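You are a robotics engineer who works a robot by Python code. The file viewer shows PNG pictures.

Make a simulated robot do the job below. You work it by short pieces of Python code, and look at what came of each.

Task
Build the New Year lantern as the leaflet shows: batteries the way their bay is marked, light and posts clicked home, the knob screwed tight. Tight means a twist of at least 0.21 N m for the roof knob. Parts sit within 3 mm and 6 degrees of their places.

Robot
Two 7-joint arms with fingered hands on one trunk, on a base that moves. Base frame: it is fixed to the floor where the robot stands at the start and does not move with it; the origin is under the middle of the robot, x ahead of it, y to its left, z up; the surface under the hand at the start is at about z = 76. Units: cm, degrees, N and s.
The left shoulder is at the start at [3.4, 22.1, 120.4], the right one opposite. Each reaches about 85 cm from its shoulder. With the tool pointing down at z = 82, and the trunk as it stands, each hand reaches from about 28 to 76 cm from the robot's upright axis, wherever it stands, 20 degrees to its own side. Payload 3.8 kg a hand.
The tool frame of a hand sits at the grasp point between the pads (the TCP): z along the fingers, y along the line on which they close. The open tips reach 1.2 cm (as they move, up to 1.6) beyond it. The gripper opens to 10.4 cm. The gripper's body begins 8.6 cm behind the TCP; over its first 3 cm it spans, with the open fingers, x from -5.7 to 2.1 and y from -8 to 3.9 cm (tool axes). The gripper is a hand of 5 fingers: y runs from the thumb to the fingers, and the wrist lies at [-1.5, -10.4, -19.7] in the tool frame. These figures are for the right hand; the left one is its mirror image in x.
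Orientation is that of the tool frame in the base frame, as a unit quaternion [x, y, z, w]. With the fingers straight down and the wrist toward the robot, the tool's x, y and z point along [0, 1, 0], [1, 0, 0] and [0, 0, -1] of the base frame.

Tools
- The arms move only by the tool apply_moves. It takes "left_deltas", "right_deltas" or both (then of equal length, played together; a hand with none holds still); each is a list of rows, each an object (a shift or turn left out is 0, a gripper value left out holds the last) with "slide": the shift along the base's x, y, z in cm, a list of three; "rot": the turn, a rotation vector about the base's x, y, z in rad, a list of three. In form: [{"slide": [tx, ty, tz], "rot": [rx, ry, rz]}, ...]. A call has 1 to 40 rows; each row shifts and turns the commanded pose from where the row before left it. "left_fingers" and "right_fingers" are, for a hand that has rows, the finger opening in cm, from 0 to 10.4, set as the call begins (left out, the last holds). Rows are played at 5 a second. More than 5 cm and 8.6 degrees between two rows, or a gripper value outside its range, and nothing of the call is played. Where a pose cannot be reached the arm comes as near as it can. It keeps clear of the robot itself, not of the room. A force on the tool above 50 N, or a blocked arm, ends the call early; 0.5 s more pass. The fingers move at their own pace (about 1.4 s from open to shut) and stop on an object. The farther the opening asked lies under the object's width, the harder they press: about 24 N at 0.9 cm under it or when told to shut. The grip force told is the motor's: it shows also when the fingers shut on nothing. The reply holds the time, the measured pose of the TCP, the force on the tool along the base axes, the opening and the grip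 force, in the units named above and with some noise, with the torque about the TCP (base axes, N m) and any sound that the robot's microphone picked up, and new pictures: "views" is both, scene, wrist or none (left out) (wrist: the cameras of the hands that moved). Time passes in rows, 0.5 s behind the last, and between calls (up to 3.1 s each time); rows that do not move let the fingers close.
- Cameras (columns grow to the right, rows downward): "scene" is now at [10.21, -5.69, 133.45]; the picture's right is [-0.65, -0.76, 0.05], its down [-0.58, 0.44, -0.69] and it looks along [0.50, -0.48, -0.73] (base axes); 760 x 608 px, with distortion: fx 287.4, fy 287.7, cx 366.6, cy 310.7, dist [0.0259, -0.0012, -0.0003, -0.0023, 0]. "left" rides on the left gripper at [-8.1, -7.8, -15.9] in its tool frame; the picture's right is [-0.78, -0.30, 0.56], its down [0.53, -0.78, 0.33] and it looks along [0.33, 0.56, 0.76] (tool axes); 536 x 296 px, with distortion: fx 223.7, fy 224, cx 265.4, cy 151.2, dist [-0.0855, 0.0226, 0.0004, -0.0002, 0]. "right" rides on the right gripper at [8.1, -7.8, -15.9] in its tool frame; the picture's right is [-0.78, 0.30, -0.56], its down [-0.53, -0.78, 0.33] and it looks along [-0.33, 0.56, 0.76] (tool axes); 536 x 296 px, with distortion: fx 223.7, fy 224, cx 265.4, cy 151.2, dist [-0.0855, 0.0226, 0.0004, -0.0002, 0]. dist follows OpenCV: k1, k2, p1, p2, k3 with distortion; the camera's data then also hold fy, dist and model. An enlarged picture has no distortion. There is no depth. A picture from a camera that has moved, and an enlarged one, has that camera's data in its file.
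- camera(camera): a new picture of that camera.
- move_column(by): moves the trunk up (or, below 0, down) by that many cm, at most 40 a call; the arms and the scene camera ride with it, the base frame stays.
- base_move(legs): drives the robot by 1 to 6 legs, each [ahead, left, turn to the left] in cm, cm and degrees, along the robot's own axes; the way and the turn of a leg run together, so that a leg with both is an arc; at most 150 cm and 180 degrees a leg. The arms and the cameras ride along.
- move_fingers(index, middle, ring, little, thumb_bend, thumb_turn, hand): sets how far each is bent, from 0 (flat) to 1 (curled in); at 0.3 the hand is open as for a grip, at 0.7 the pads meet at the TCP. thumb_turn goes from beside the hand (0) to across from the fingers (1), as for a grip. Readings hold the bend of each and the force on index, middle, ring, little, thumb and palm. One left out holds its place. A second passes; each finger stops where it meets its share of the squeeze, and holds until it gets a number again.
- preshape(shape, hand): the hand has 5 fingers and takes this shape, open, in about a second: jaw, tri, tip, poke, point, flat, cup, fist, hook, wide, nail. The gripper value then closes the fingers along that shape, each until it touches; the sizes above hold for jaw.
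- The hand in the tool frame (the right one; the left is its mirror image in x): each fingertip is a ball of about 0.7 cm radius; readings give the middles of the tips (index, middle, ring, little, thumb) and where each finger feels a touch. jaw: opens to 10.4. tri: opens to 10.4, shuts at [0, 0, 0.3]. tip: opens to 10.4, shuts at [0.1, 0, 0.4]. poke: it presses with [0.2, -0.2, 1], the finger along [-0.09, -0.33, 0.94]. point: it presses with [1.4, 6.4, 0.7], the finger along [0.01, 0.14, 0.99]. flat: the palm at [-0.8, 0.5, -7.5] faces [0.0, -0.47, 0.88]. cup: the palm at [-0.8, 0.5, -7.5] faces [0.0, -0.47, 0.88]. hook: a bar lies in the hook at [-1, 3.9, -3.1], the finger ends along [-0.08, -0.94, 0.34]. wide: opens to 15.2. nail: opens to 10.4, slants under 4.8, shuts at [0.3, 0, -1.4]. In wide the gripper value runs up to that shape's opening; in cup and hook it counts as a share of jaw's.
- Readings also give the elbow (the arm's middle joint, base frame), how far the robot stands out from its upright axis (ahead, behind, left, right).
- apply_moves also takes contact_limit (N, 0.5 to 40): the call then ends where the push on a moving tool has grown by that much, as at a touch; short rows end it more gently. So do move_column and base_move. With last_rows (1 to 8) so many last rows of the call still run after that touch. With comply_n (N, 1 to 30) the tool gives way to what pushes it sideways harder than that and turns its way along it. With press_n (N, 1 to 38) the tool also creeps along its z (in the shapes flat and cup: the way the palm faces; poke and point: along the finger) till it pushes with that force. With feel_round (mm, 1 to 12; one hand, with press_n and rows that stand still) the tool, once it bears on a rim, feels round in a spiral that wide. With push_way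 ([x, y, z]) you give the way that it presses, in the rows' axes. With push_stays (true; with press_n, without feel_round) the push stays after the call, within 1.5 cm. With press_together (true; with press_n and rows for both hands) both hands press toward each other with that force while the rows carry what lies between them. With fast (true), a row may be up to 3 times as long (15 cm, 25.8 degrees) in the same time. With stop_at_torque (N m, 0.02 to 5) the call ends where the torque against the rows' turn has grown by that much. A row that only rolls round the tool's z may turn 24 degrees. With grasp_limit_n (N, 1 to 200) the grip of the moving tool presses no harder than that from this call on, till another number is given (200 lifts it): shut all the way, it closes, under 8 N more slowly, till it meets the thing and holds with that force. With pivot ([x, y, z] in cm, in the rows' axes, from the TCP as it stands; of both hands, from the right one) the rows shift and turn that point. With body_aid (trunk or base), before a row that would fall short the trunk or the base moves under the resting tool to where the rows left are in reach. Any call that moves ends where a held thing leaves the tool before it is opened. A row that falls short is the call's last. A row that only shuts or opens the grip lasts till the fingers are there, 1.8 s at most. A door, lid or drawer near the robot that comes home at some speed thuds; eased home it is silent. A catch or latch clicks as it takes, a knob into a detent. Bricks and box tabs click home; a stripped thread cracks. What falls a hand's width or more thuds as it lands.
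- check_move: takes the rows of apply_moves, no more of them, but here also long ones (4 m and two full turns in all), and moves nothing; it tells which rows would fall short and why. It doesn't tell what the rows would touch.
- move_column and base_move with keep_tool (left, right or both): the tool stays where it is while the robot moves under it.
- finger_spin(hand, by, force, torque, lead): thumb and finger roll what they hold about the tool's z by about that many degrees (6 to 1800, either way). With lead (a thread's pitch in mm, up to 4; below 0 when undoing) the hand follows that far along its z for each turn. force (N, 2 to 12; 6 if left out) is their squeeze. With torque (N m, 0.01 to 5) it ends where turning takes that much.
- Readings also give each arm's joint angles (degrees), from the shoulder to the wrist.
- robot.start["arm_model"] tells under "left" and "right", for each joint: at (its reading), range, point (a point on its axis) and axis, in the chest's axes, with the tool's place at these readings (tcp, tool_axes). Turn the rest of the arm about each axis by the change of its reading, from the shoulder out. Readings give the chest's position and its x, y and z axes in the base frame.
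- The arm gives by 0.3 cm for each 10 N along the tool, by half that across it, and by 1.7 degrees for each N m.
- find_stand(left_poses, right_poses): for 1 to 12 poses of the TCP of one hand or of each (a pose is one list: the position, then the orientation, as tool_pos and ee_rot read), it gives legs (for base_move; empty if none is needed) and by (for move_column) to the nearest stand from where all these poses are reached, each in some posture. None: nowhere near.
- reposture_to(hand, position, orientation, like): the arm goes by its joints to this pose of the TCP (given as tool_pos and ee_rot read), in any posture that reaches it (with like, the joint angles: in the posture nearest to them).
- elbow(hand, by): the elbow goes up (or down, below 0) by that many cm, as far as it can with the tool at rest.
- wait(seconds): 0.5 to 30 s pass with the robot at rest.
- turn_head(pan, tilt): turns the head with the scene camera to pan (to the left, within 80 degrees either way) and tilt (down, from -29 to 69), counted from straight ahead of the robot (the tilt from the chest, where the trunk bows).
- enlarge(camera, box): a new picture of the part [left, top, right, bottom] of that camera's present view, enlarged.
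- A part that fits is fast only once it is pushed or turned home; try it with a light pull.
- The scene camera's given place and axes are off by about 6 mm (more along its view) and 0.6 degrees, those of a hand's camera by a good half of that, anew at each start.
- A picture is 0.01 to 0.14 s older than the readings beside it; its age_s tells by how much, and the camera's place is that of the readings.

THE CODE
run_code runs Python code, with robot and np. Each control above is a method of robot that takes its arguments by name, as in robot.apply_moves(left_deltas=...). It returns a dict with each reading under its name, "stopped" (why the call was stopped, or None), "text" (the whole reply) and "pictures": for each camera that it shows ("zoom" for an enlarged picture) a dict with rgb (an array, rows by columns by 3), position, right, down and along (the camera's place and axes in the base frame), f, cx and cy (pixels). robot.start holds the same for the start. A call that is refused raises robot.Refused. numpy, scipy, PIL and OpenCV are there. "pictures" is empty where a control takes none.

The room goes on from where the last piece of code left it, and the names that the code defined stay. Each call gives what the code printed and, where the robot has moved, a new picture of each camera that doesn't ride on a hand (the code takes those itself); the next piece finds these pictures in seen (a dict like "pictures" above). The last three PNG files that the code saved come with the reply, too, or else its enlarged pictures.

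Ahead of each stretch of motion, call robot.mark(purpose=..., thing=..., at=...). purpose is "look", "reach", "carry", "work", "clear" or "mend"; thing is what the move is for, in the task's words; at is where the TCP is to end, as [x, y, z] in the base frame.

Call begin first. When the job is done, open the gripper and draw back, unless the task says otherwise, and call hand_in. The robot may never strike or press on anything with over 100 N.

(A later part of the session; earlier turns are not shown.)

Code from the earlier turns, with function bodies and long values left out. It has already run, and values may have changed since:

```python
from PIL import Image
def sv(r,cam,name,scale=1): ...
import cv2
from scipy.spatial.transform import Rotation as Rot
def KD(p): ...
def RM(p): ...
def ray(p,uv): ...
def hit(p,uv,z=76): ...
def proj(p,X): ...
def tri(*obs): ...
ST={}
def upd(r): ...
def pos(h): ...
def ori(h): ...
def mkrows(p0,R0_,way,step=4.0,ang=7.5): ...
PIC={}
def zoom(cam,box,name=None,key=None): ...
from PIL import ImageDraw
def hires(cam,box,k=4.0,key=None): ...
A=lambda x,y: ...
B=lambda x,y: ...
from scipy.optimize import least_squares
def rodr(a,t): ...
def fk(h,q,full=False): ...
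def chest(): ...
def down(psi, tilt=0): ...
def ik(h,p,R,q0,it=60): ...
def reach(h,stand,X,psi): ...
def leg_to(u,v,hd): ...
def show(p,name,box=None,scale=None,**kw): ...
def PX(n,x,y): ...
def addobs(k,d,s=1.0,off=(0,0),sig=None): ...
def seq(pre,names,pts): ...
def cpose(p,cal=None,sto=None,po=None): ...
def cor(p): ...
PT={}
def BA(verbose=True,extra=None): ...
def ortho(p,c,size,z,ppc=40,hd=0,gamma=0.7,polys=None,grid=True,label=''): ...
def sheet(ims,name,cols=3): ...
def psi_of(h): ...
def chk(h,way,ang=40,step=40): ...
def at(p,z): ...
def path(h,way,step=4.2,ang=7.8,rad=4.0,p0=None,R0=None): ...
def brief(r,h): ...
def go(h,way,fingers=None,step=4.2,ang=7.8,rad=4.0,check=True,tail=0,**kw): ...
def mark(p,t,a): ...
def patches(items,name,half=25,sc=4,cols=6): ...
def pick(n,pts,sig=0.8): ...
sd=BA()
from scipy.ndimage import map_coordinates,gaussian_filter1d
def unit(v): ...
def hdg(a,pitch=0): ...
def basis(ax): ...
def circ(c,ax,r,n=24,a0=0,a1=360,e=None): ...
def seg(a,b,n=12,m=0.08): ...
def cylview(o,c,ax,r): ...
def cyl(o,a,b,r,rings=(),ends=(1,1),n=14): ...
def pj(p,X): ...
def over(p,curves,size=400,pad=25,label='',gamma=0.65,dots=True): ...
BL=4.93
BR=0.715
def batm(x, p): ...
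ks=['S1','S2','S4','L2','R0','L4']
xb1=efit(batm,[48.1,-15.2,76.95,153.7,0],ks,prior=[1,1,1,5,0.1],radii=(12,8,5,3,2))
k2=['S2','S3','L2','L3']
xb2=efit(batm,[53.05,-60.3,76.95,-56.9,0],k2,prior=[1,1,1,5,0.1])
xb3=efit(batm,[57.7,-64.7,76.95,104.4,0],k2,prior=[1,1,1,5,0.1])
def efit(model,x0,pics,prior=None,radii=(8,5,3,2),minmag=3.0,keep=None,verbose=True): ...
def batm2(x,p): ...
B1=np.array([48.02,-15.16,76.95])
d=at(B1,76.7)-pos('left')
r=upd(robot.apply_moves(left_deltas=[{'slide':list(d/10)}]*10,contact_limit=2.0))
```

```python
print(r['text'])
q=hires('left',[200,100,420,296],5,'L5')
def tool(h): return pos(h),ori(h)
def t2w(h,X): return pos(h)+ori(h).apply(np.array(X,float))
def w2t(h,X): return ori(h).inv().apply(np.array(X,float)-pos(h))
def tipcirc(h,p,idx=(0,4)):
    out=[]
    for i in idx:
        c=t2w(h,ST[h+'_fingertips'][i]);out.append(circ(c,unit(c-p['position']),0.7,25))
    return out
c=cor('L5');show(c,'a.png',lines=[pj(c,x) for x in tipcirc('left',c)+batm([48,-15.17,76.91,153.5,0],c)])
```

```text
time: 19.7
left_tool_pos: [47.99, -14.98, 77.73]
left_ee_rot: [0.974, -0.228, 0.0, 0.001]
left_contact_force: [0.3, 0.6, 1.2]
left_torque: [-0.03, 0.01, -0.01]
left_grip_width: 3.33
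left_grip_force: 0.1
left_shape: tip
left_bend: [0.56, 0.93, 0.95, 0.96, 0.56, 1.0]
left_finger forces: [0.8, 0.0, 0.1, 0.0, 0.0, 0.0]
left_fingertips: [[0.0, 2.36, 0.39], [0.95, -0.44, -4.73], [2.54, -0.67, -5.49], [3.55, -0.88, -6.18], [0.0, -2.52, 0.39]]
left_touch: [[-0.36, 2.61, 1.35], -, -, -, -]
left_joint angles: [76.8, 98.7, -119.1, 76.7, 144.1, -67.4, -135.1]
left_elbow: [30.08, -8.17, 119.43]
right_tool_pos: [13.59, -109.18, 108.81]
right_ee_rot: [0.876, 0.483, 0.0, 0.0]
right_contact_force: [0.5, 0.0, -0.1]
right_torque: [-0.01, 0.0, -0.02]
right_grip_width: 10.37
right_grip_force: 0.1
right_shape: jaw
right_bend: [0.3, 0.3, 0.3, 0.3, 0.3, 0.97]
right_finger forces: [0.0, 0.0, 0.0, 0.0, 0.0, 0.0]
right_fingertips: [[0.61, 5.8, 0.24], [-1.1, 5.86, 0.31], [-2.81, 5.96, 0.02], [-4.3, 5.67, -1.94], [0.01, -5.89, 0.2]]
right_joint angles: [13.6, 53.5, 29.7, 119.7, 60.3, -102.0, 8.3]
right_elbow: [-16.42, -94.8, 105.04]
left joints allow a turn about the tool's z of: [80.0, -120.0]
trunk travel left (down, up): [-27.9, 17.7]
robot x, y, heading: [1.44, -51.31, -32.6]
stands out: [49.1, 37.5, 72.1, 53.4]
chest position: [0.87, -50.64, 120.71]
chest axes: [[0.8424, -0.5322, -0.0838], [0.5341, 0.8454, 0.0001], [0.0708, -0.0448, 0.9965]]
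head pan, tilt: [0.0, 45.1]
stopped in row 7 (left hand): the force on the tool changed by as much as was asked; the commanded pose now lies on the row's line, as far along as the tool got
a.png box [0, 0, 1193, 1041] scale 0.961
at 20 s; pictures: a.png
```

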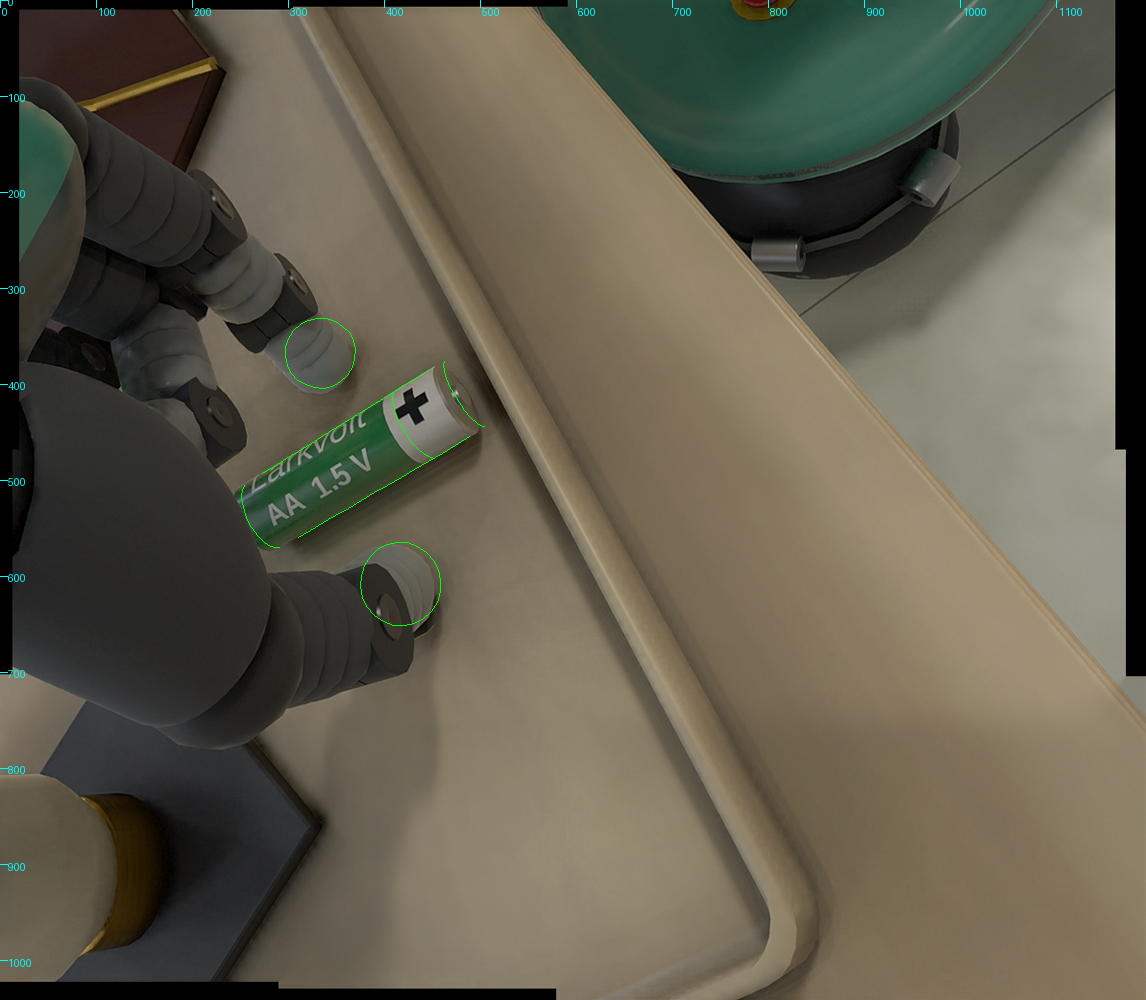

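```python
Z0={'slide':[0,0,0]}
r=upd(robot.apply_moves(left_deltas=[{'slide':[0.03,-0.08,0.02]},Z0,Z0,Z0],left_fingers=0.0,grasp_limit_n=8));brief(r,'left');print(ST['left_fingertips'],ST['left_touch'])
q=hires('left',[230,130,380,270],5,'L6')
c=cor('L6');x=efit(batm,[48,-15.17,77.09,153.5,0],['L6'],prior=[.5,.5,.02,5,.1]);print(w2t('left',x[:3]))
show(c,'a.png',lines=[pj(c,v) for v in tipcirc('left',c)+batm(x,c)])
```

```text
t 21.8 left pos [ 48.14 -15.15  77.66] psi -116.3 z [ 0.  0. -1.] F [0.6, 0.3, 2.1] T [-0.02, 0.03, 0.0] w 0.81 gf 7.9 ff [6.9, 0.0, 0.1, 0.1, 6.8, 0.0] | stopped: None
[[-0.13, 0.97, 0.34], [0.93, -0.37, -5.44], [2.34, -0.67, -6.18], [3.65, -0.81, -6.84], [0.0, -1.44, 0.3]] [[-0.08, 0.5, 0.37], None, None, None, [0.0, -0.87, 0.51]]
fit 47.95 -15.24 77.09 153.09 0.00 | sd 0.02 0.03 0.02 0.75 0.10 | med px 0.89 n 32
[-0.13  0.16  0.57]
a.png box [0, 0, 799, 728] scale 1.374
at 22 s; pictures: scene, a.png
```

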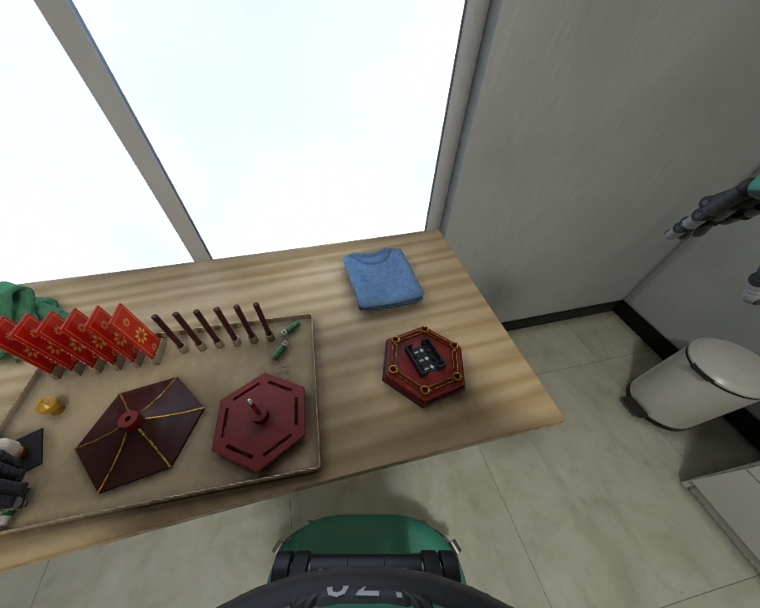

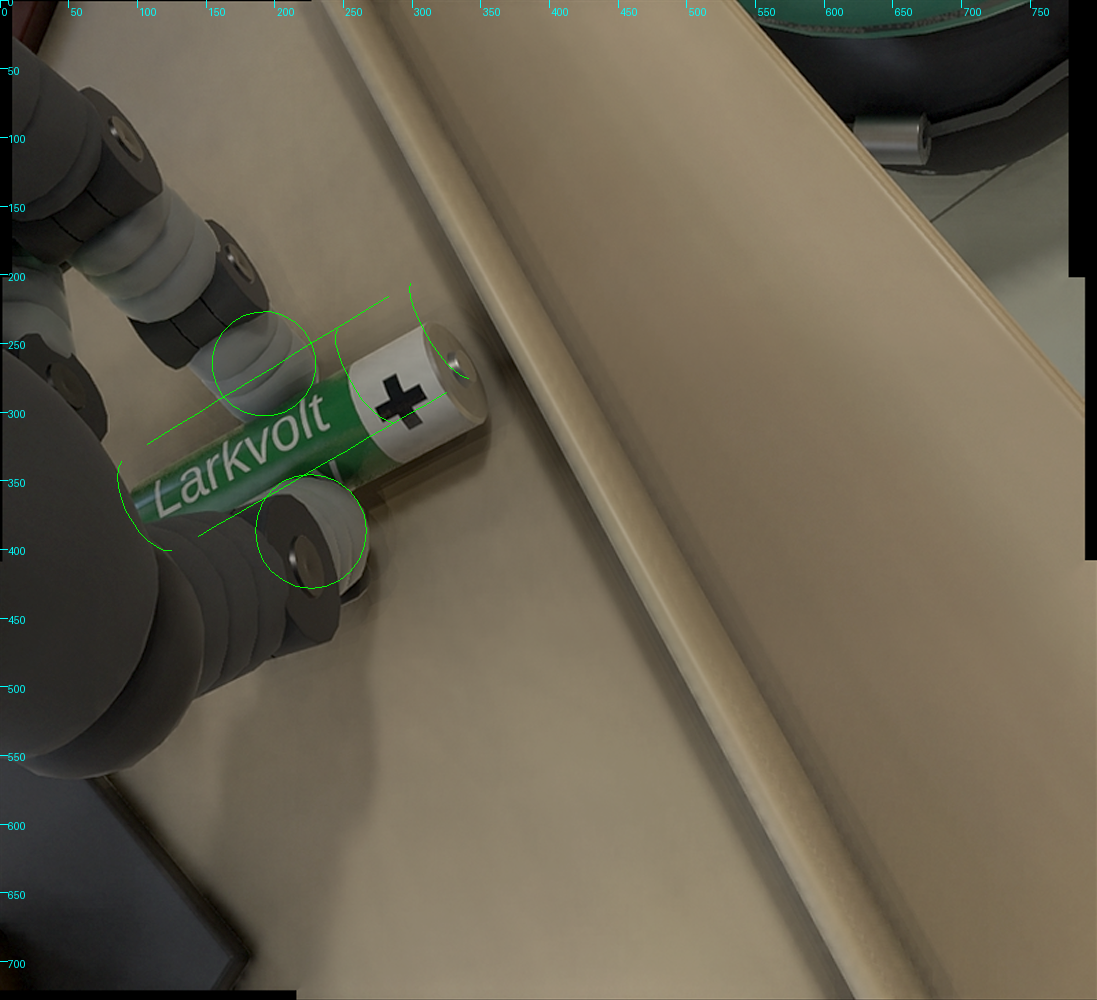

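```python
so=np.array([PT['so%d'%i] for i in range(6)]);BC=so.mean(0);print(BC)
mark('carry','first battery',at(BC,80.2))
r=go('left',[(at(pos('left'),88),None),([51,-40,92],down(-70)),([45,-68,91],down(-25)),(at(BC,89),down(-9.4)),(at(BC,84),None)],rad=10);print(ST['left_fingertips'],ST['left_touch'])
q=hires('left',[200,60,480,296],5,'L7');show(q,'a.png')
p=hires('scene',[365,310,490,412],6,'S7');show(p,'b.png')
```

```text
[ 33.11 -85.59  79.66]
t 27.1 left pos [ 33.   -85.81  83.95] psi -9.2 z [-0. -0. -1.] F [0.4, 0.5, -0.1] T [0.01, 0.02, -0.02] w 0.91 gf 8.1 ff [5.7, 0.1, 0.0, 0.0, 6.3, 0.1] | stopped: None
[[-0.07, 0.94, 0.37], [0.77, -0.34, -5.77], [2.47, -0.46, -6.54], [3.72, -0.53, -7.13], [-0.2, -1.39, 0.35]] [[-0.13, 0.5, 0.61], None, None, None, [-0.18, -0.91, 0.5]]
a.png box [0, 0, 1524, 1278] scale 0.782
b.png box [0, 0, 760, 613] scale 1.579
at 27 s; pictures: scene, a.png, b.png
```

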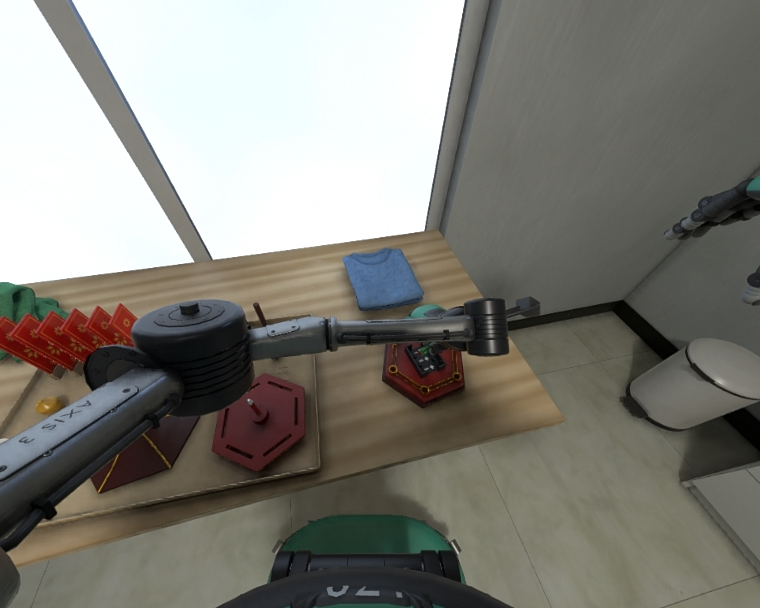

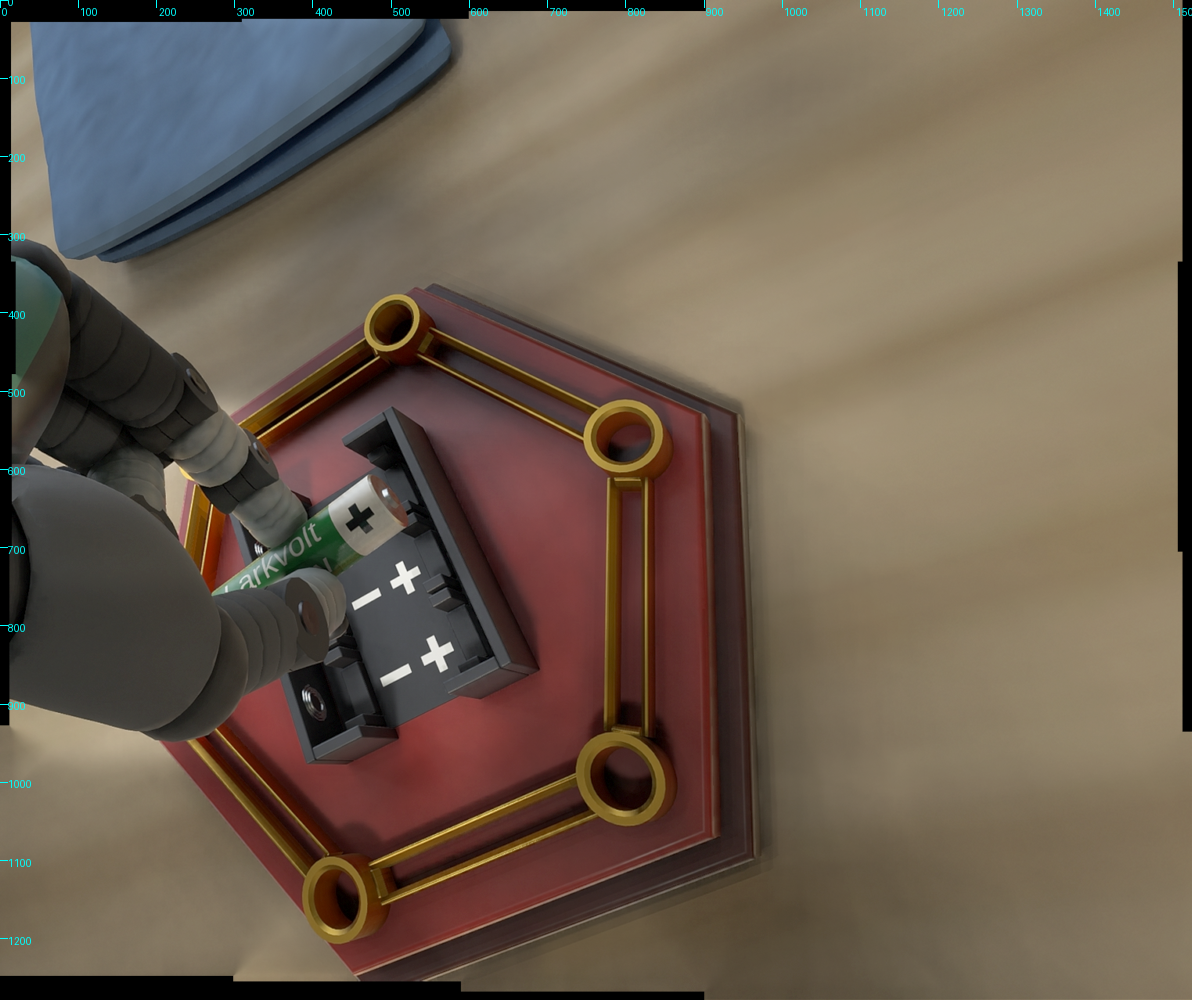

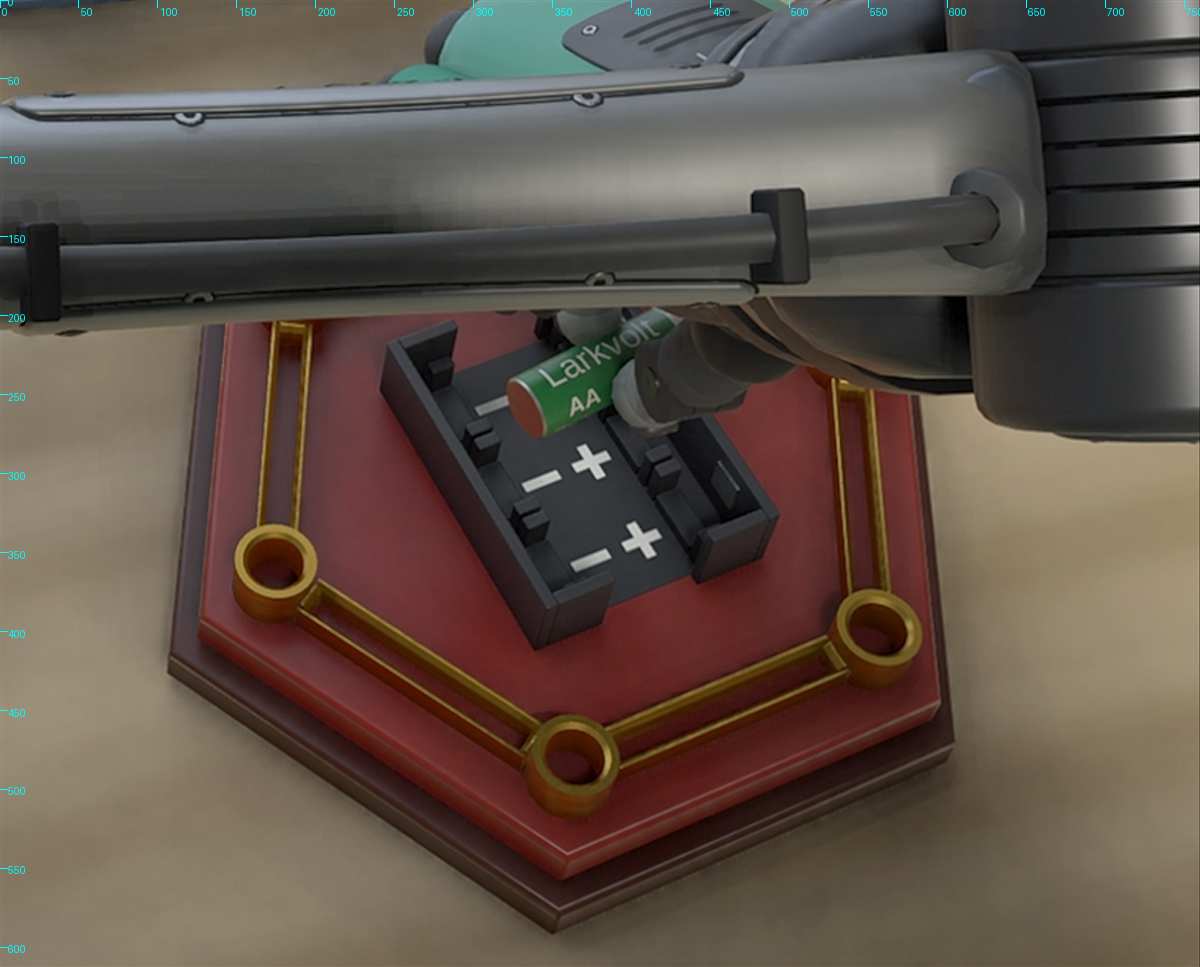

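```python
addobs('L7',{'so5':(392,321),'so4':(624,435),'so3':(619,774),'so2':(333,894),'plus2':(405,577),'plus3':(437,653)},1000/1278)
addobs('S7',{'so1':(275,558),'so2':(573,752),'so3':(877,625),'plus2':(591,462),'plus3':(642,540)},1200/760)
addobs('L5',{'lightA':(314,827),'roofF':(211,64)},1000/1041)
def extra(P,x):
    S=np.array([P('so%d'%i) for i in range(6)]);c=S.mean(0);e=(S-c)[:,0]+1j*(S-c)[:,1];e=e*np.exp(-1j*np.pi/3*np.arange(6));e=e-e.mean()
    return np.r_[(P('lightA')[2]-76.68)/0.06,e.real/0.02,e.imag/0.02]
sd=BA(extra=extra)
def hexp():
    S=np.array([PT['so%d'%i] for i in range(6)]);c=S.mean(0);e=(((S-c)[:,0]+1j*(S-c)[:,1])*np.exp(-1j*np.pi/3*np.arange(6))).mean();return c,abs(e),np.degrees(np.angle(e))
print(hexp(),PT['plus2'],sd['so0'])
def basem(x,p,idx=range(6)):  # cx,cy,z,angle,R,ro,ri
    out=[]
    for i in idx:
        c=x[:3]+x[4]*hdg(x[3]+60*i);out+= [circ(c,[0,0,1],x[5],24,0,345),circ(c,[0,0,1],x[6],24,0,345)]
    return out
c,R_,a_=hexp();c7=cor('L7')
xB=efit(lambda x,p:basem(x,p,[2,3,4,5] if p['cam']=='left' else range(6)),np.r_[c,a_,R_,0.85,0.62],['L7','S3','S2'],prior=[.3,.3,.3,2,.1,.1,.1],radii=(5,3,2))
sheet([over(c7,basem(xB,c7,[i]),300) for i in(2,3,4,5)]+[over('S3',basem(xB,None,[i]),300,pad=10) for i in(0,1,2,3)],'a.png',4)
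```

```text
scene [ 0.2  -0.11  0.12  0.11 -0.84  0.77  0.11] sd [0.09 0.07 0.05 0.1  0.11 0.15 0.19]
left [ 0.23  0.    0.02  0.17 -0.13 -0.77 -0.03] sd [0.09 0.07 0.08 0.06 0.08 0.11 0.17]
right [-0.02 -0.14  0.07 -0.11  0.07 -0.45 -0.08] sd [0.14 0.15 0.1  0.15 0.14 0.14 0.21]
stands {0: array([ 0.  , -0.13,  0.01]), 1: array([ 0.  ,  0.06, -0.05])}
C0 rms 1.4 off [ 0.04 -0.    0.01  0.01  0.   -0.01] []
L2 rms 1.8 off [-0.   -0.02  0.02  0.    0.01  0.02] []
L3 rms 1.0 off [-0.01  0.   -0.02  0.   -0.01 -0.01] []
L4 rms 1.3 off [-0.01 -0.04 -0.    0.05 -0.    0.02] []
L5 rms 1.1 off [ 0.02  0.02 -0.02 -0.08  0.   -0.03] []
L7 rms 0.9 off [ 0.    0.    0.01 -0.01  0.01  0.  ] []
R0 rms 2.3 off [ 0.  0. -0. -0.  0.  0.] [('knobtop', 6.6)]
S1 rms 1.2 off [ 0.    0.   -0.01 -0.   -0.01 -0.  ] []
S2 rms 2.0 off [-0.01 -0.01 -0.03 -0.   -0.01  0.01] []
S3 rms 1.8 off [-0.   -0.02  0.01  0.01  0.    0.01] []
S4 rms 0.7 off [-0.03  0.02  0.01 -0.   -0.   -0.01] []
S7 rms 0.4 off [ 0.  0.  0. -0.  0.  0.] []
(array([ 33.27, -85.7 ,  79.6 ]), np.float64(7.502307731209654), np.float64(20.496063410270644)) [ 33.1  -86.32  78.52] [0.07 0.06 0.13]
fit 33.22 -85.66 79.62 20.60 7.51 0.90 0.63 | sd 0.01 0.00 0.01 0.04 0.00 0.00 0.00 | med px 0.70 n 768
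at 27 s; pictures: a.png
```

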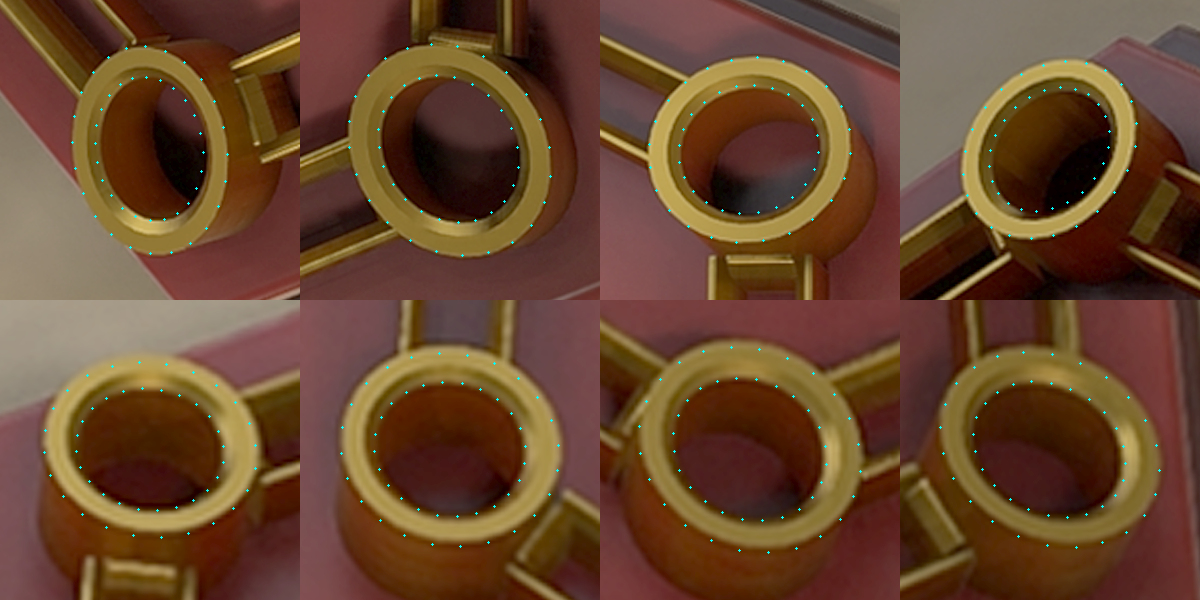

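```python
BL=4.83;BR=0.70
BC=xB[:3].copy();BANG=xB[3];BA_=BANG-30;bu=hdg(BA_);bv=hdg(BA_+90);ZZ=np.array([0,0,1.])
def bat_part(x,p,t0,t1,faces=True):
    d=hdg(x[3],x[4]);a=x[:3]-d*BL/2;b=x[:3]+d*BL/2;o=p['position']
    out=cyl(o,a+t0*(b-a),a+t1*(b-a),BR,ends=(0,0),n=10)
    e1,e2,al=cylview(o,a,d,BR)
    for t,c,s in((0,a,-1),(0.76,a+.76*(b-a),0),(1,b,1)):
        if t0<=t<=t1:
            full=faces and s*((p0pos(p)-c)@d)>0
            out.append(circ(c,d,BR,20,0,342,(e1,e2)) if full else circ(c,d,BR,12,-al+12,al-12,(e1,e2)))
    return out
def p0pos(p): return np.array(p['position'])
def baym(x,p): # cx,cy,ztop,angle,half long,half short
    u=hdg(x[3]);v=hdg(x[3]+90);c=x[:3];a,b=x[4],x[5];out=[]
    for t in(0,0.28):
        out+=[seg(c-(a-t)*u-(b-t)*v,c+(a-t)*u-(b-t)*v,24),seg(c-(a-t)*u+(b-t)*v,c-1.2*u+(b-t)*v,10)]
        for s in(1,-1): out+=[seg(c-(a-t)*u+s*1.25*v,c-(a-t)*u+s*(b-t)*v,8)]
    return out
xy=efit(baym,np.r_[BC[:2],80.37,BA_,3.68,2.93],['L7','S3'],prior=[.2,.2,.2,1,.05,.05],radii=(4,3,2),minmag=1.5)
m=lambda x,p: bat_part(x,p,0.62,1) if p['cam']=='left' else bat_part(x,p,0,0.4)
xb=efit(m,np.r_[t2w('left',[-0.15,-0.22,0.6]),-99.4,0],['L7','S7'],prior=[.3,.3,.3,8,8],radii=(16,10,6,3,2))
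print('in tool',w2t('left',xb[:3]),'rel bay u,v',(xb[:3]-xy[:3])@bu,(xb[:3]-xy[:3])@bv)
sheet([over(k,m(xb,cor(k)),450) for k in('L7','S7')]+[over(k,baym(xy,cor(k)),450) for k in('L7','S7')],'a.png',2)
```

```text
fit 33.24 -85.67 80.47 -9.38 3.68 2.92 | sd 0.05 0.01 0.01 0.13 0.05 0.01 | med px 0.25 n 199
fit 32.87 -85.97 83.29 -94.31 0.83 | sd 0.02 0.02 0.03 0.53 0.96 | med px 0.44 n 92
in tool [-0.18 -0.1   0.66] rel bay u,v -0.31155658784805584 -0.3550259590655709
at 27 s; pictures: a.png
```

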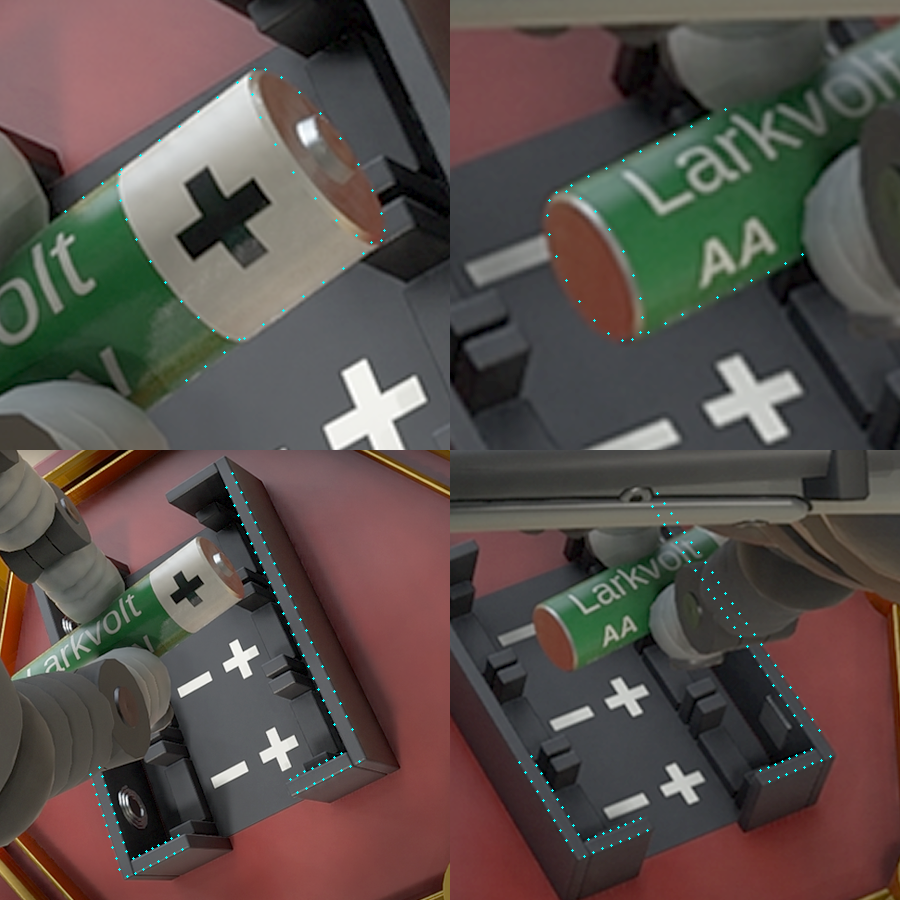

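```python
BC=np.r_[(xy[:2]+xB[:2])/2,xB[2]];ZBAY=80.47
def rz(a): return Rot.from_euler('z',a,degrees=True)
def rot_between(a,b):
    a=unit(a);b=unit(b);c=np.cross(a,b);n=np.linalg.norm(c)
    return Rot.identity() if n<1e-9 else Rot.from_rotvec(c/n*np.arctan2(n,a@b))
HELD={}
def hold(h,c,d): HELD[h]=(w2t(h,c),ori(h).inv().apply(d))
def held(h): return t2w(h,HELD[h][0]),ori(h).apply(HELD[h][1])
def tcp_for(h,c,R): return np.array(c)-R.apply(HELD[h][0])
hold('left',xb[:3],hdg(xb[3],xb[4]*0.5))
Rt=rot_between(held('left')[1],-bv)*ori('left');slot=BC+0.05*bv
r=go('left',[(tcp_for('left',at(slot,81.6),Rt),Rt)],step=1.0,ang=3)
q=hires('left',[240,120,400,290],5,'L8');p=hires('scene',[365,310,490,412],6,'S8')
c,d=held('left');print('predicted rel',(c-BC)@bu,(c-BC)@bv,c[2])
xy=efit(baym,np.r_[BC[:2],80.47,BA_,3.68,2.92],['L8'],prior=[.2,.2,.02,1,.01,.01],radii=(4,3,2),minmag=1.5)
xb=efit(m,np.r_[c,-99.4,0],['L8','S8'],prior=[.3,.3,.3,8,8],radii=(8,6,3,2))
print('in tool',w2t('left',xb[:3]),'rel bay u,v',(xb[:3]-xy[:3])@bu,(xb[:3]-xy[:3])@bv)
sheet([over(k,m(xb,cor(k))+baym(xy,None),600) for k in('L8','S8')],'a.png',2)
```

```text
t 27.9 left pos [ 33.46 -85.31  82.33] psi -14.4 z [ 0.  0. -1.] F [-0.6, -0.1, 0.1] T [-0.02, 0.06, 0.01] w 0.84 gf 8.0 ff [5.9, 0.0, 0.0, 0.1, 6.5, 0.0] | stopped: None
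predicted rel 0.05732094966064184 0.2217233076629585 81.66612392131296
fit 33.23 -85.66 80.47 -9.37 3.68 2.92 | sd 0.01 0.01 0.02 0.13 0.01 0.01 | med px 0.25 n 100
fit 33.30 -85.50 81.66 -101.35 0.92 | sd 0.02 0.02 0.04 0.53 0.94 | med px 0.36 n 92
in tool [-0.23 -0.11  0.67] rel bay u,v 0.04171376553345165 0.16290790056328117
at 28 s; pictures: scene, a.png
```

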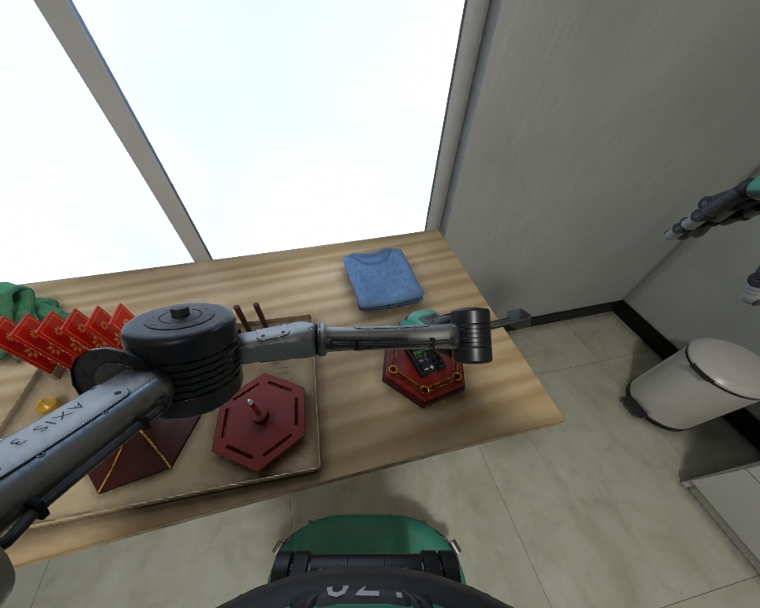

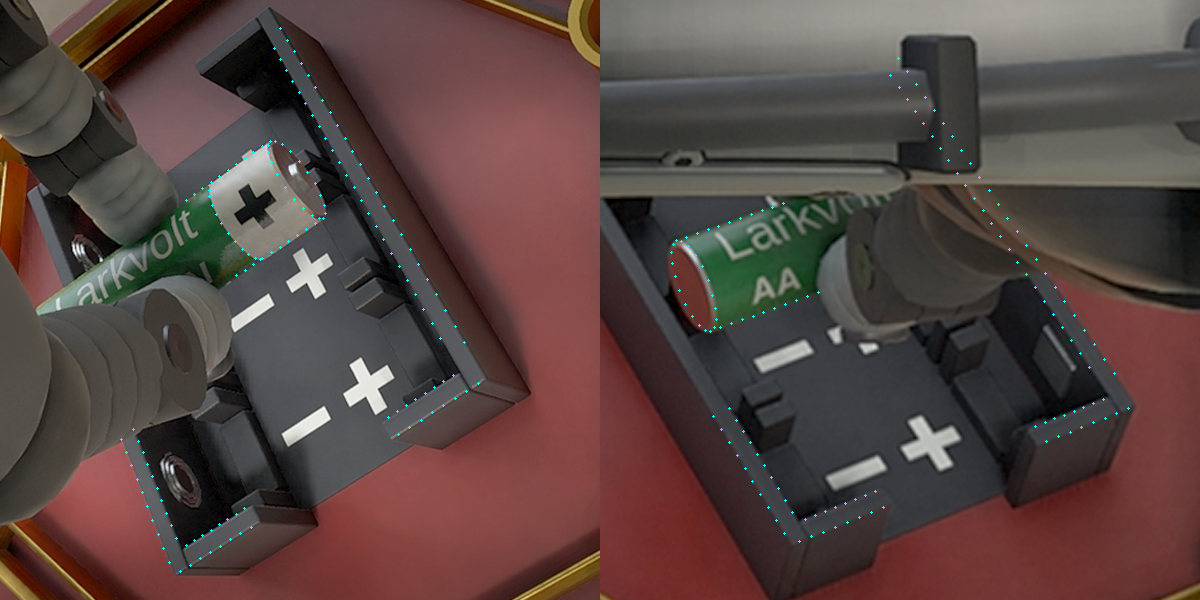

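```python
def rows_lin(d,n,rot=(0,0,0)): return [{'slide':[float(x)/n for x in d],'rot':[float(x)/n for x in rot]} for _ in range(n)]
def mv(h,rows,fingers=None,**kw):
    if fingers is not None: kw[h+'_fingers']=float(fingers)
    r=upd(robot.apply_moves(**{h+'_deltas':rows},**kw));brief(r,h);return r
hold('left',xb[:3],hdg(xb[3],0.4))
rows=rows_lin(-0.09*bv-0.03*bu-0.3*ZZ,1,(0,0,np.radians(1.3)))+rows_lin(-2.2*ZZ,9)
r=mv('left',rows,contact_limit=2.5);c,d=held('left');print('rel',(c-BC)@bu,(c-BC)@bv,c[2],ST['left_touch'])
q=hires('left',[240,120,400,290],5,'L9');p=hires('scene',[365,310,490,412],6,'S9')
xb=efit(m,np.r_[c,-99.4,0],['L9','S9'],prior=[.3,.3,.3,8,8],radii=(8,6,3,2))
sheet([over(k,m(xb,cor(k))+baym(xy,None),600) for k in('L9','S9')],'a.png',2)
```

```text
t 30.0 left pos [ 33.45 -85.55  80.86] psi -13.3 z [-0.  0. -1.] F [-0.7, -0.6, -1.0] T [0.0, -0.01, -0.01] w 1.05 gf 7.9 ff [5.7, 0.1, 0.0, 0.1, 5.8, 0.0] | stopped: stopped in row 8 (left hand): the force on the tool changed by as much as was asked; the commanded pose now lies on the row's line, as far along as the tool got
   > stopped in row 8 (left hand): the force on the tool changed by as much as was asked; the commanded pose now lies on the row's line, as far along as the tool got
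rel 0.0708851835982513 -0.07015330981963763 80.18771833123363 [[-0.09, 0.5, 0.49], None, None, None, [-0.15, -0.69, 0.48]]
fit 33.19 -85.70 80.16 -103.11 1.26 | sd 0.02 0.02 0.04 0.65 1.19 | med px 0.51 n 81
at 30 s; pictures: scene, a.png
```

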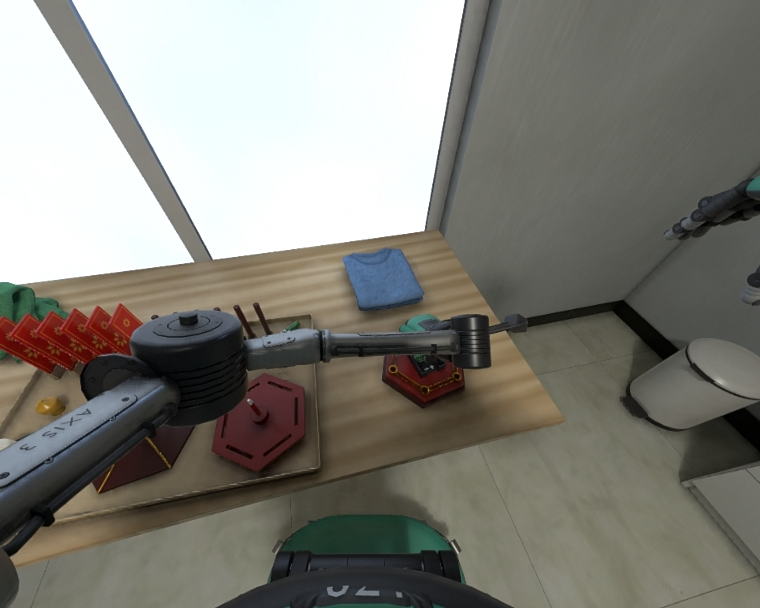

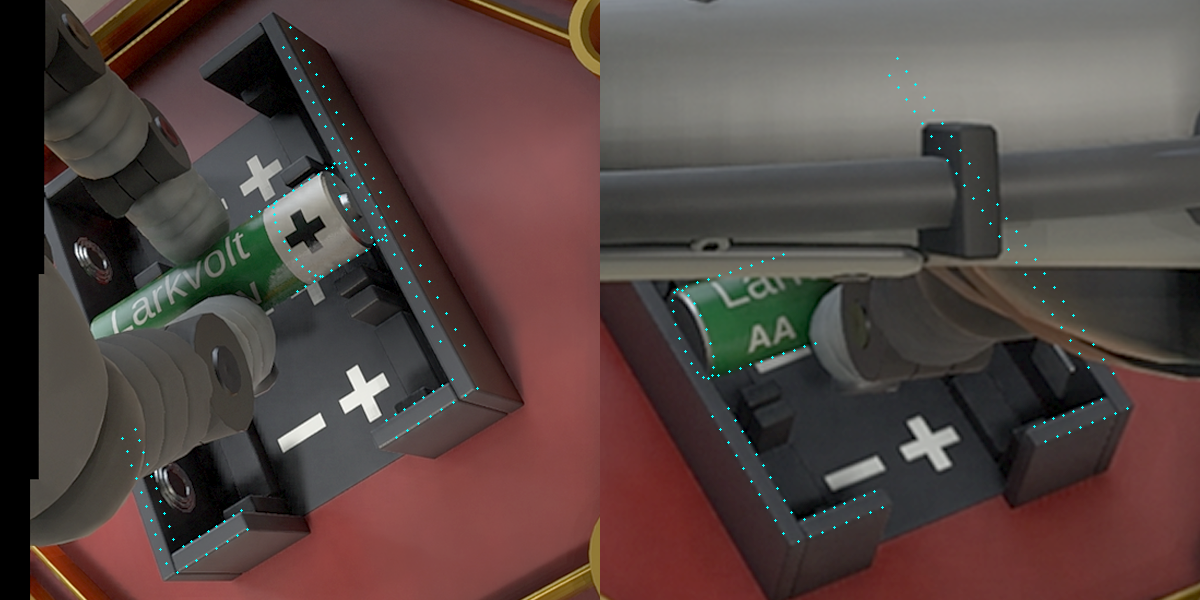

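```python
c9=cor('L9');print(w2t('left',PIC['L9']['position']),w2t('left',c9['position']),[ori('left').inv().apply(PIC['L9'][k]).round(4) for k in('right','along')])
q=hires('left',[240,120,400,290],5,'L10');print(w2t('left',q['position']),[ori('left').inv().apply(q[k]).round(4) for k in('right','along')],q['position']-PIC['L9']['position'])
for k in('L9','L10'):
    xy_=efit(baym,np.r_[BC[:2],80.47,BA_,3.68,2.92],[k],prior=[.3,.3,.02,1,.01,.01],radii=(16,10,6,3,2),minmag=1.5)
    xb=efit(m,np.r_[c+0.15*bv,-99.4,0],[k],prior=[.3,.3,.1,3,3],radii=(12,8,6,3,2));print((xb[:3]-xy_[:3])@bu,(xb[:3]-xy_[:3])@bv,w2t('left',xb[:3]))
over('L10',m(xb,cor('L10'))+baym(xy_,None),1000).save('a.png')
rr=robot.camera(camera='left');print(rr['text'])
```

```text
[ -7.88  -7.85 -15.86] [ -8.33  -8.22 -16.4 ] [array([-0.78, -0.3 ,  0.56]), array([0.34, 0.56, 0.76])]
[ -7.88  -7.85 -15.86] [array([-0.78, -0.3 ,  0.56]), array([0.34, 0.56, 0.76])] [0. 0. 0.]
fit 33.26 -85.50 80.47 -9.43 3.68 2.92 | sd 0.01 0.01 0.02 0.12 0.01 0.01 | med px 0.26 n 95
fit 33.21 -85.47 80.19 -101.85 -0.36 | sd 0.05 0.03 0.08 0.76 0.96 | med px 0.37 n 52
-0.05173227118428153 0.021855920225130193 [ 0.03 -0.25  0.67]
fit 33.26 -85.50 80.47 -9.44 3.68 2.92 | sd 0.01 0.01 0.02 0.12 0.01 0.01 | med px 0.27 n 97
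fit 33.21 -85.47 80.19 -101.84 -0.36 | sd 0.05 0.03 0.08 0.76 0.96 | med px 0.35 n 52
-0.052721343929166865 0.02138385153413356 [ 0.02 -0.25  0.67]
taken
at 30 s; pictures: a.png
```

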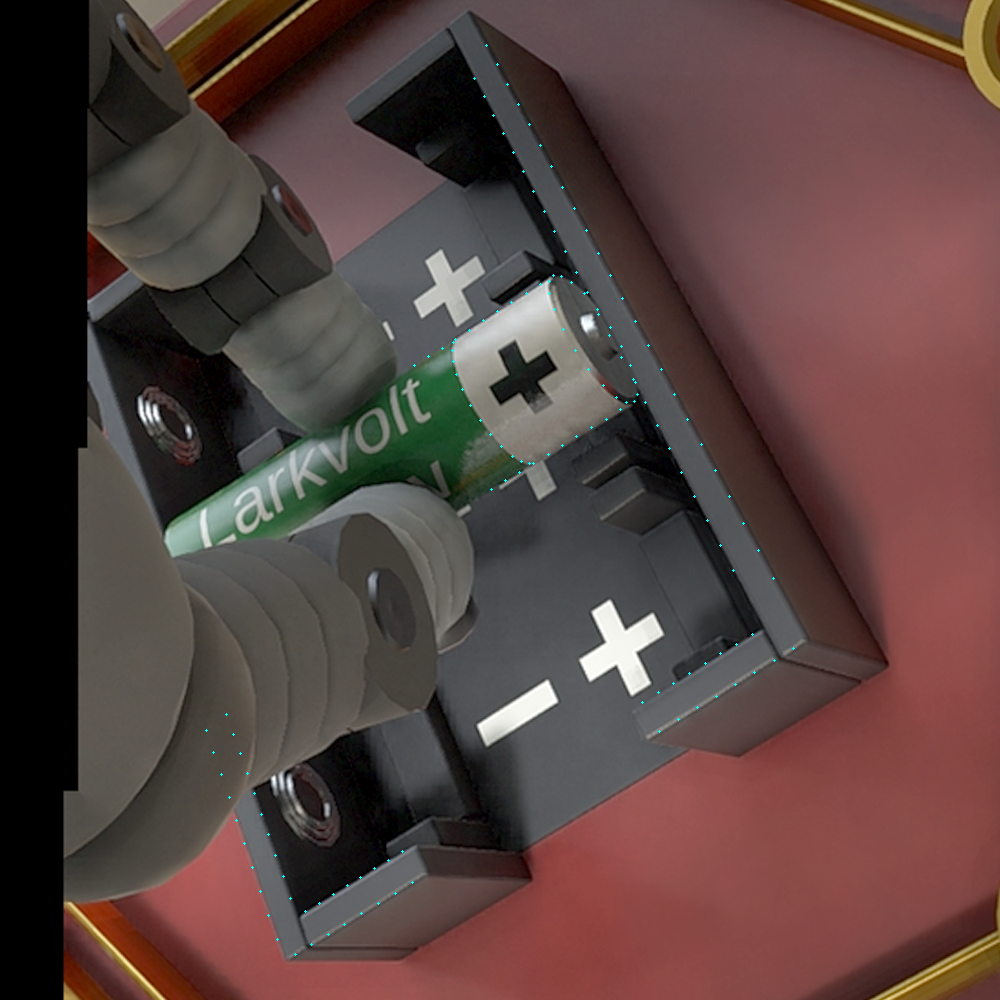

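```python
print(rr['pictures']['left']['age_s'],rr.keys())
r=mv('left',rows_lin(-1.0*ZZ,5,(0,0,np.radians(1.0)))+[Z0,Z0],contact_limit=4);c,d=held('left');print('rel',(c-BC)@bu,(c-BC)@bv,c[2],ST['left_touch'])
q=hires('left',[240,120,400,290],5,'L11');print(w2t('left',q['position']))
xy_=efit(baym,np.r_[BC[:2],80.47,BA_,3.68,2.92],['L11'],prior=[.3,.3,.02,1,.01,.01],radii=(16,10,6,3,2),minmag=1.5)
xb=efit(m,np.r_[c,-99.4,0],['L11'],prior=[.3,.3,.1,3,3],radii=(12,8,6,3,2));print((xb[:3]-xy_[:3])@bu,(xb[:3]-xy_[:3])@bv,w2t('left',xb[:3]))
over('L11',m(xb,cor('L11'))+baym(xy_,None),800).save('a.png')
```

```text
0.032 dict_keys(['stopped', 'text', 'taken', 'pictures'])
t 31.2 left pos [ 33.44 -85.49  80.87] psi -12.8 z [ 0. -0. -1.] F [-0.7, -1.1, -1.2] T [0.04, -0.02, -0.02] w 1.06 gf 8.2 ff [5.0, 0.0, 0.0, 0.0, 6.0, 0.0] | stopped: stopped in row 3 (left hand): the force on the tool changed by as much as was asked; the commanded pose now lies on the row's line, as far along as the tool got
   > stopped in row 3 (left hand): the force on the tool changed by as much as was asked; the commanded pose now lies on the row's line, as far along as the tool got
rel 0.05516459458855429 -0.015501074741539972 80.19794078669146 [[-0.11, 0.43, 0.49], None, None, None, [-0.1, -0.84, 0.54]]
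[ -8.1   -7.79 -15.76]
fit 33.17 -85.67 80.47 -9.36 3.68 2.92 | sd 0.01 0.01 0.02 0.12 0.01 0.01 | med px 0.26 n 95
fit 33.21 -85.66 80.20 -101.21 -2.14 | sd 0.07 0.03 0.09 1.25 1.15 | med px 0.81 n 41
0.0347359453012101 0.018306095933484964 [-0.22 -0.19  0.67]
at 31 s; pictures: scene, a.png
```

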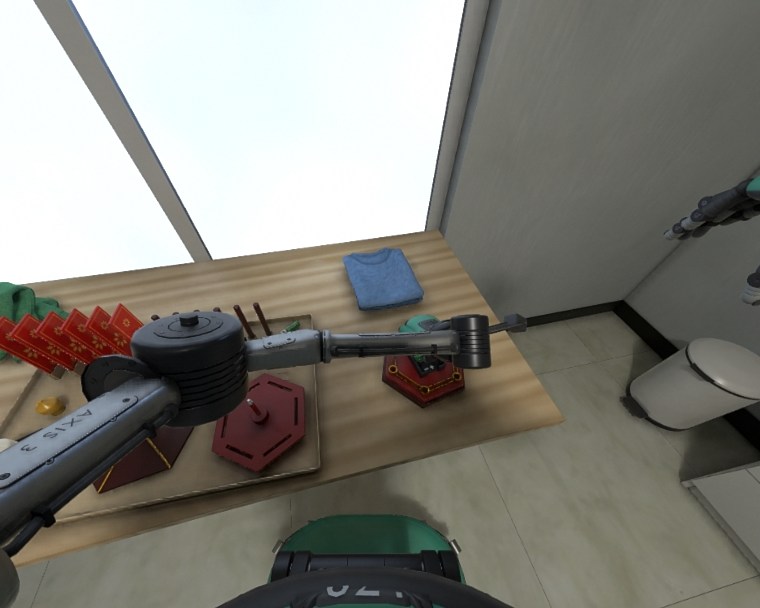

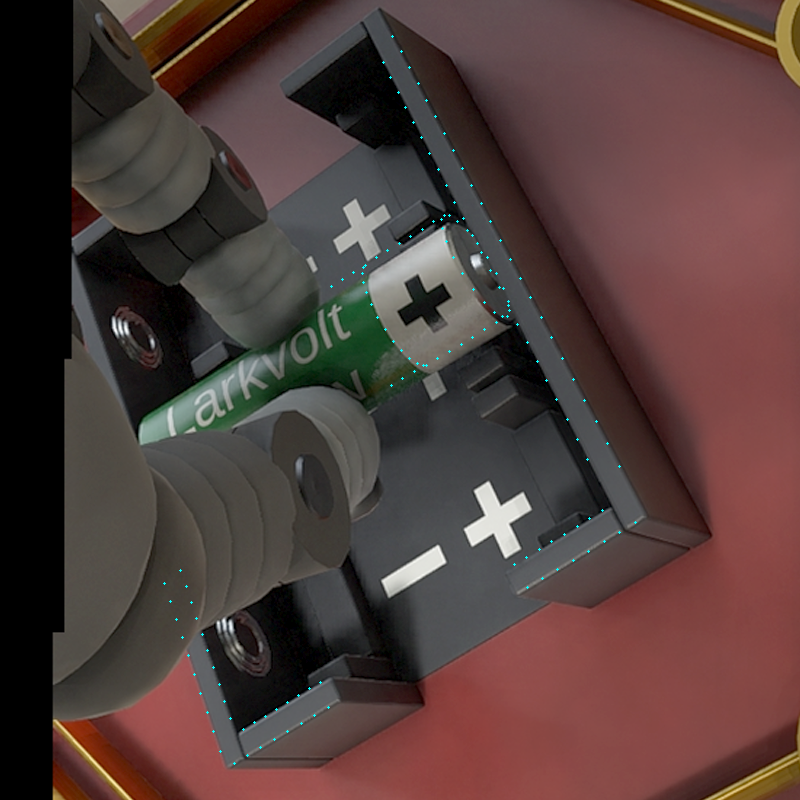

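```python
r=mv('left',[Z0]*6,press_n=5);c,d=held('left');print('rel',(c-BC)@bu,(c-BC)@bv,c[2],ST['left_touch'])
q=hires('left',[240,120,400,290],5,'L12');print(w2t('left',q['position']));p=hires('scene',[365,310,490,412],6,'S12')
xy_=efit(baym,np.r_[BC[:2],80.47,BA_,3.68,2.92],['L12'],prior=[.3,.3,.02,1,.01,.01],radii=(16,10,6,3,2),minmag=1.5)
xb=efit(m,np.r_[c,-99.4,0],['L12','S12'],prior=[.3,.3,.3,3,3],radii=(16,12,8,6,3,2));print((xb[:3]-xy_[:3])@bu,(xb[:3]-xy_[:3])@bv,w2t('left',xb[:3]))
sheet([over(k,m(xb,cor(k))+baym(xy_,None),600) for k in('L12','S12')],'a.png',2)
```

```text
t 32.6 left pos [ 33.47 -85.45  80.62] psi -12.8 z [ 0. -0. -1.] F [-1.0, -1.3, 4.4] T [-0.05, 0.02, -0.02] w 1.06 gf 8.5 ff [7.1, 0.0, 0.0, 0.0, 8.4, 0.1] | stopped: None
rel 0.07922935143506567 0.027961107440498886 79.94805708625817 [[-0.13, 0.36, 0.45], None, None, None, [-0.1, -0.89, 0.41]]
[ -8.08  -7.69 -15.98]
fit 33.34 -85.62 80.47 -9.36 3.68 2.92 | sd 0.01 0.01 0.02 0.12 0.01 0.01 | med px 0.25 n 93
fit 33.25 -85.60 80.09 -100.31 -0.35 | sd 0.02 0.02 0.04 0.65 1.13 | med px 0.49 n 87
-0.09475110453281793 0.007892821347779877 [-0.19 -0.18  0.53]
at 33 s; pictures: scene, a.png
```

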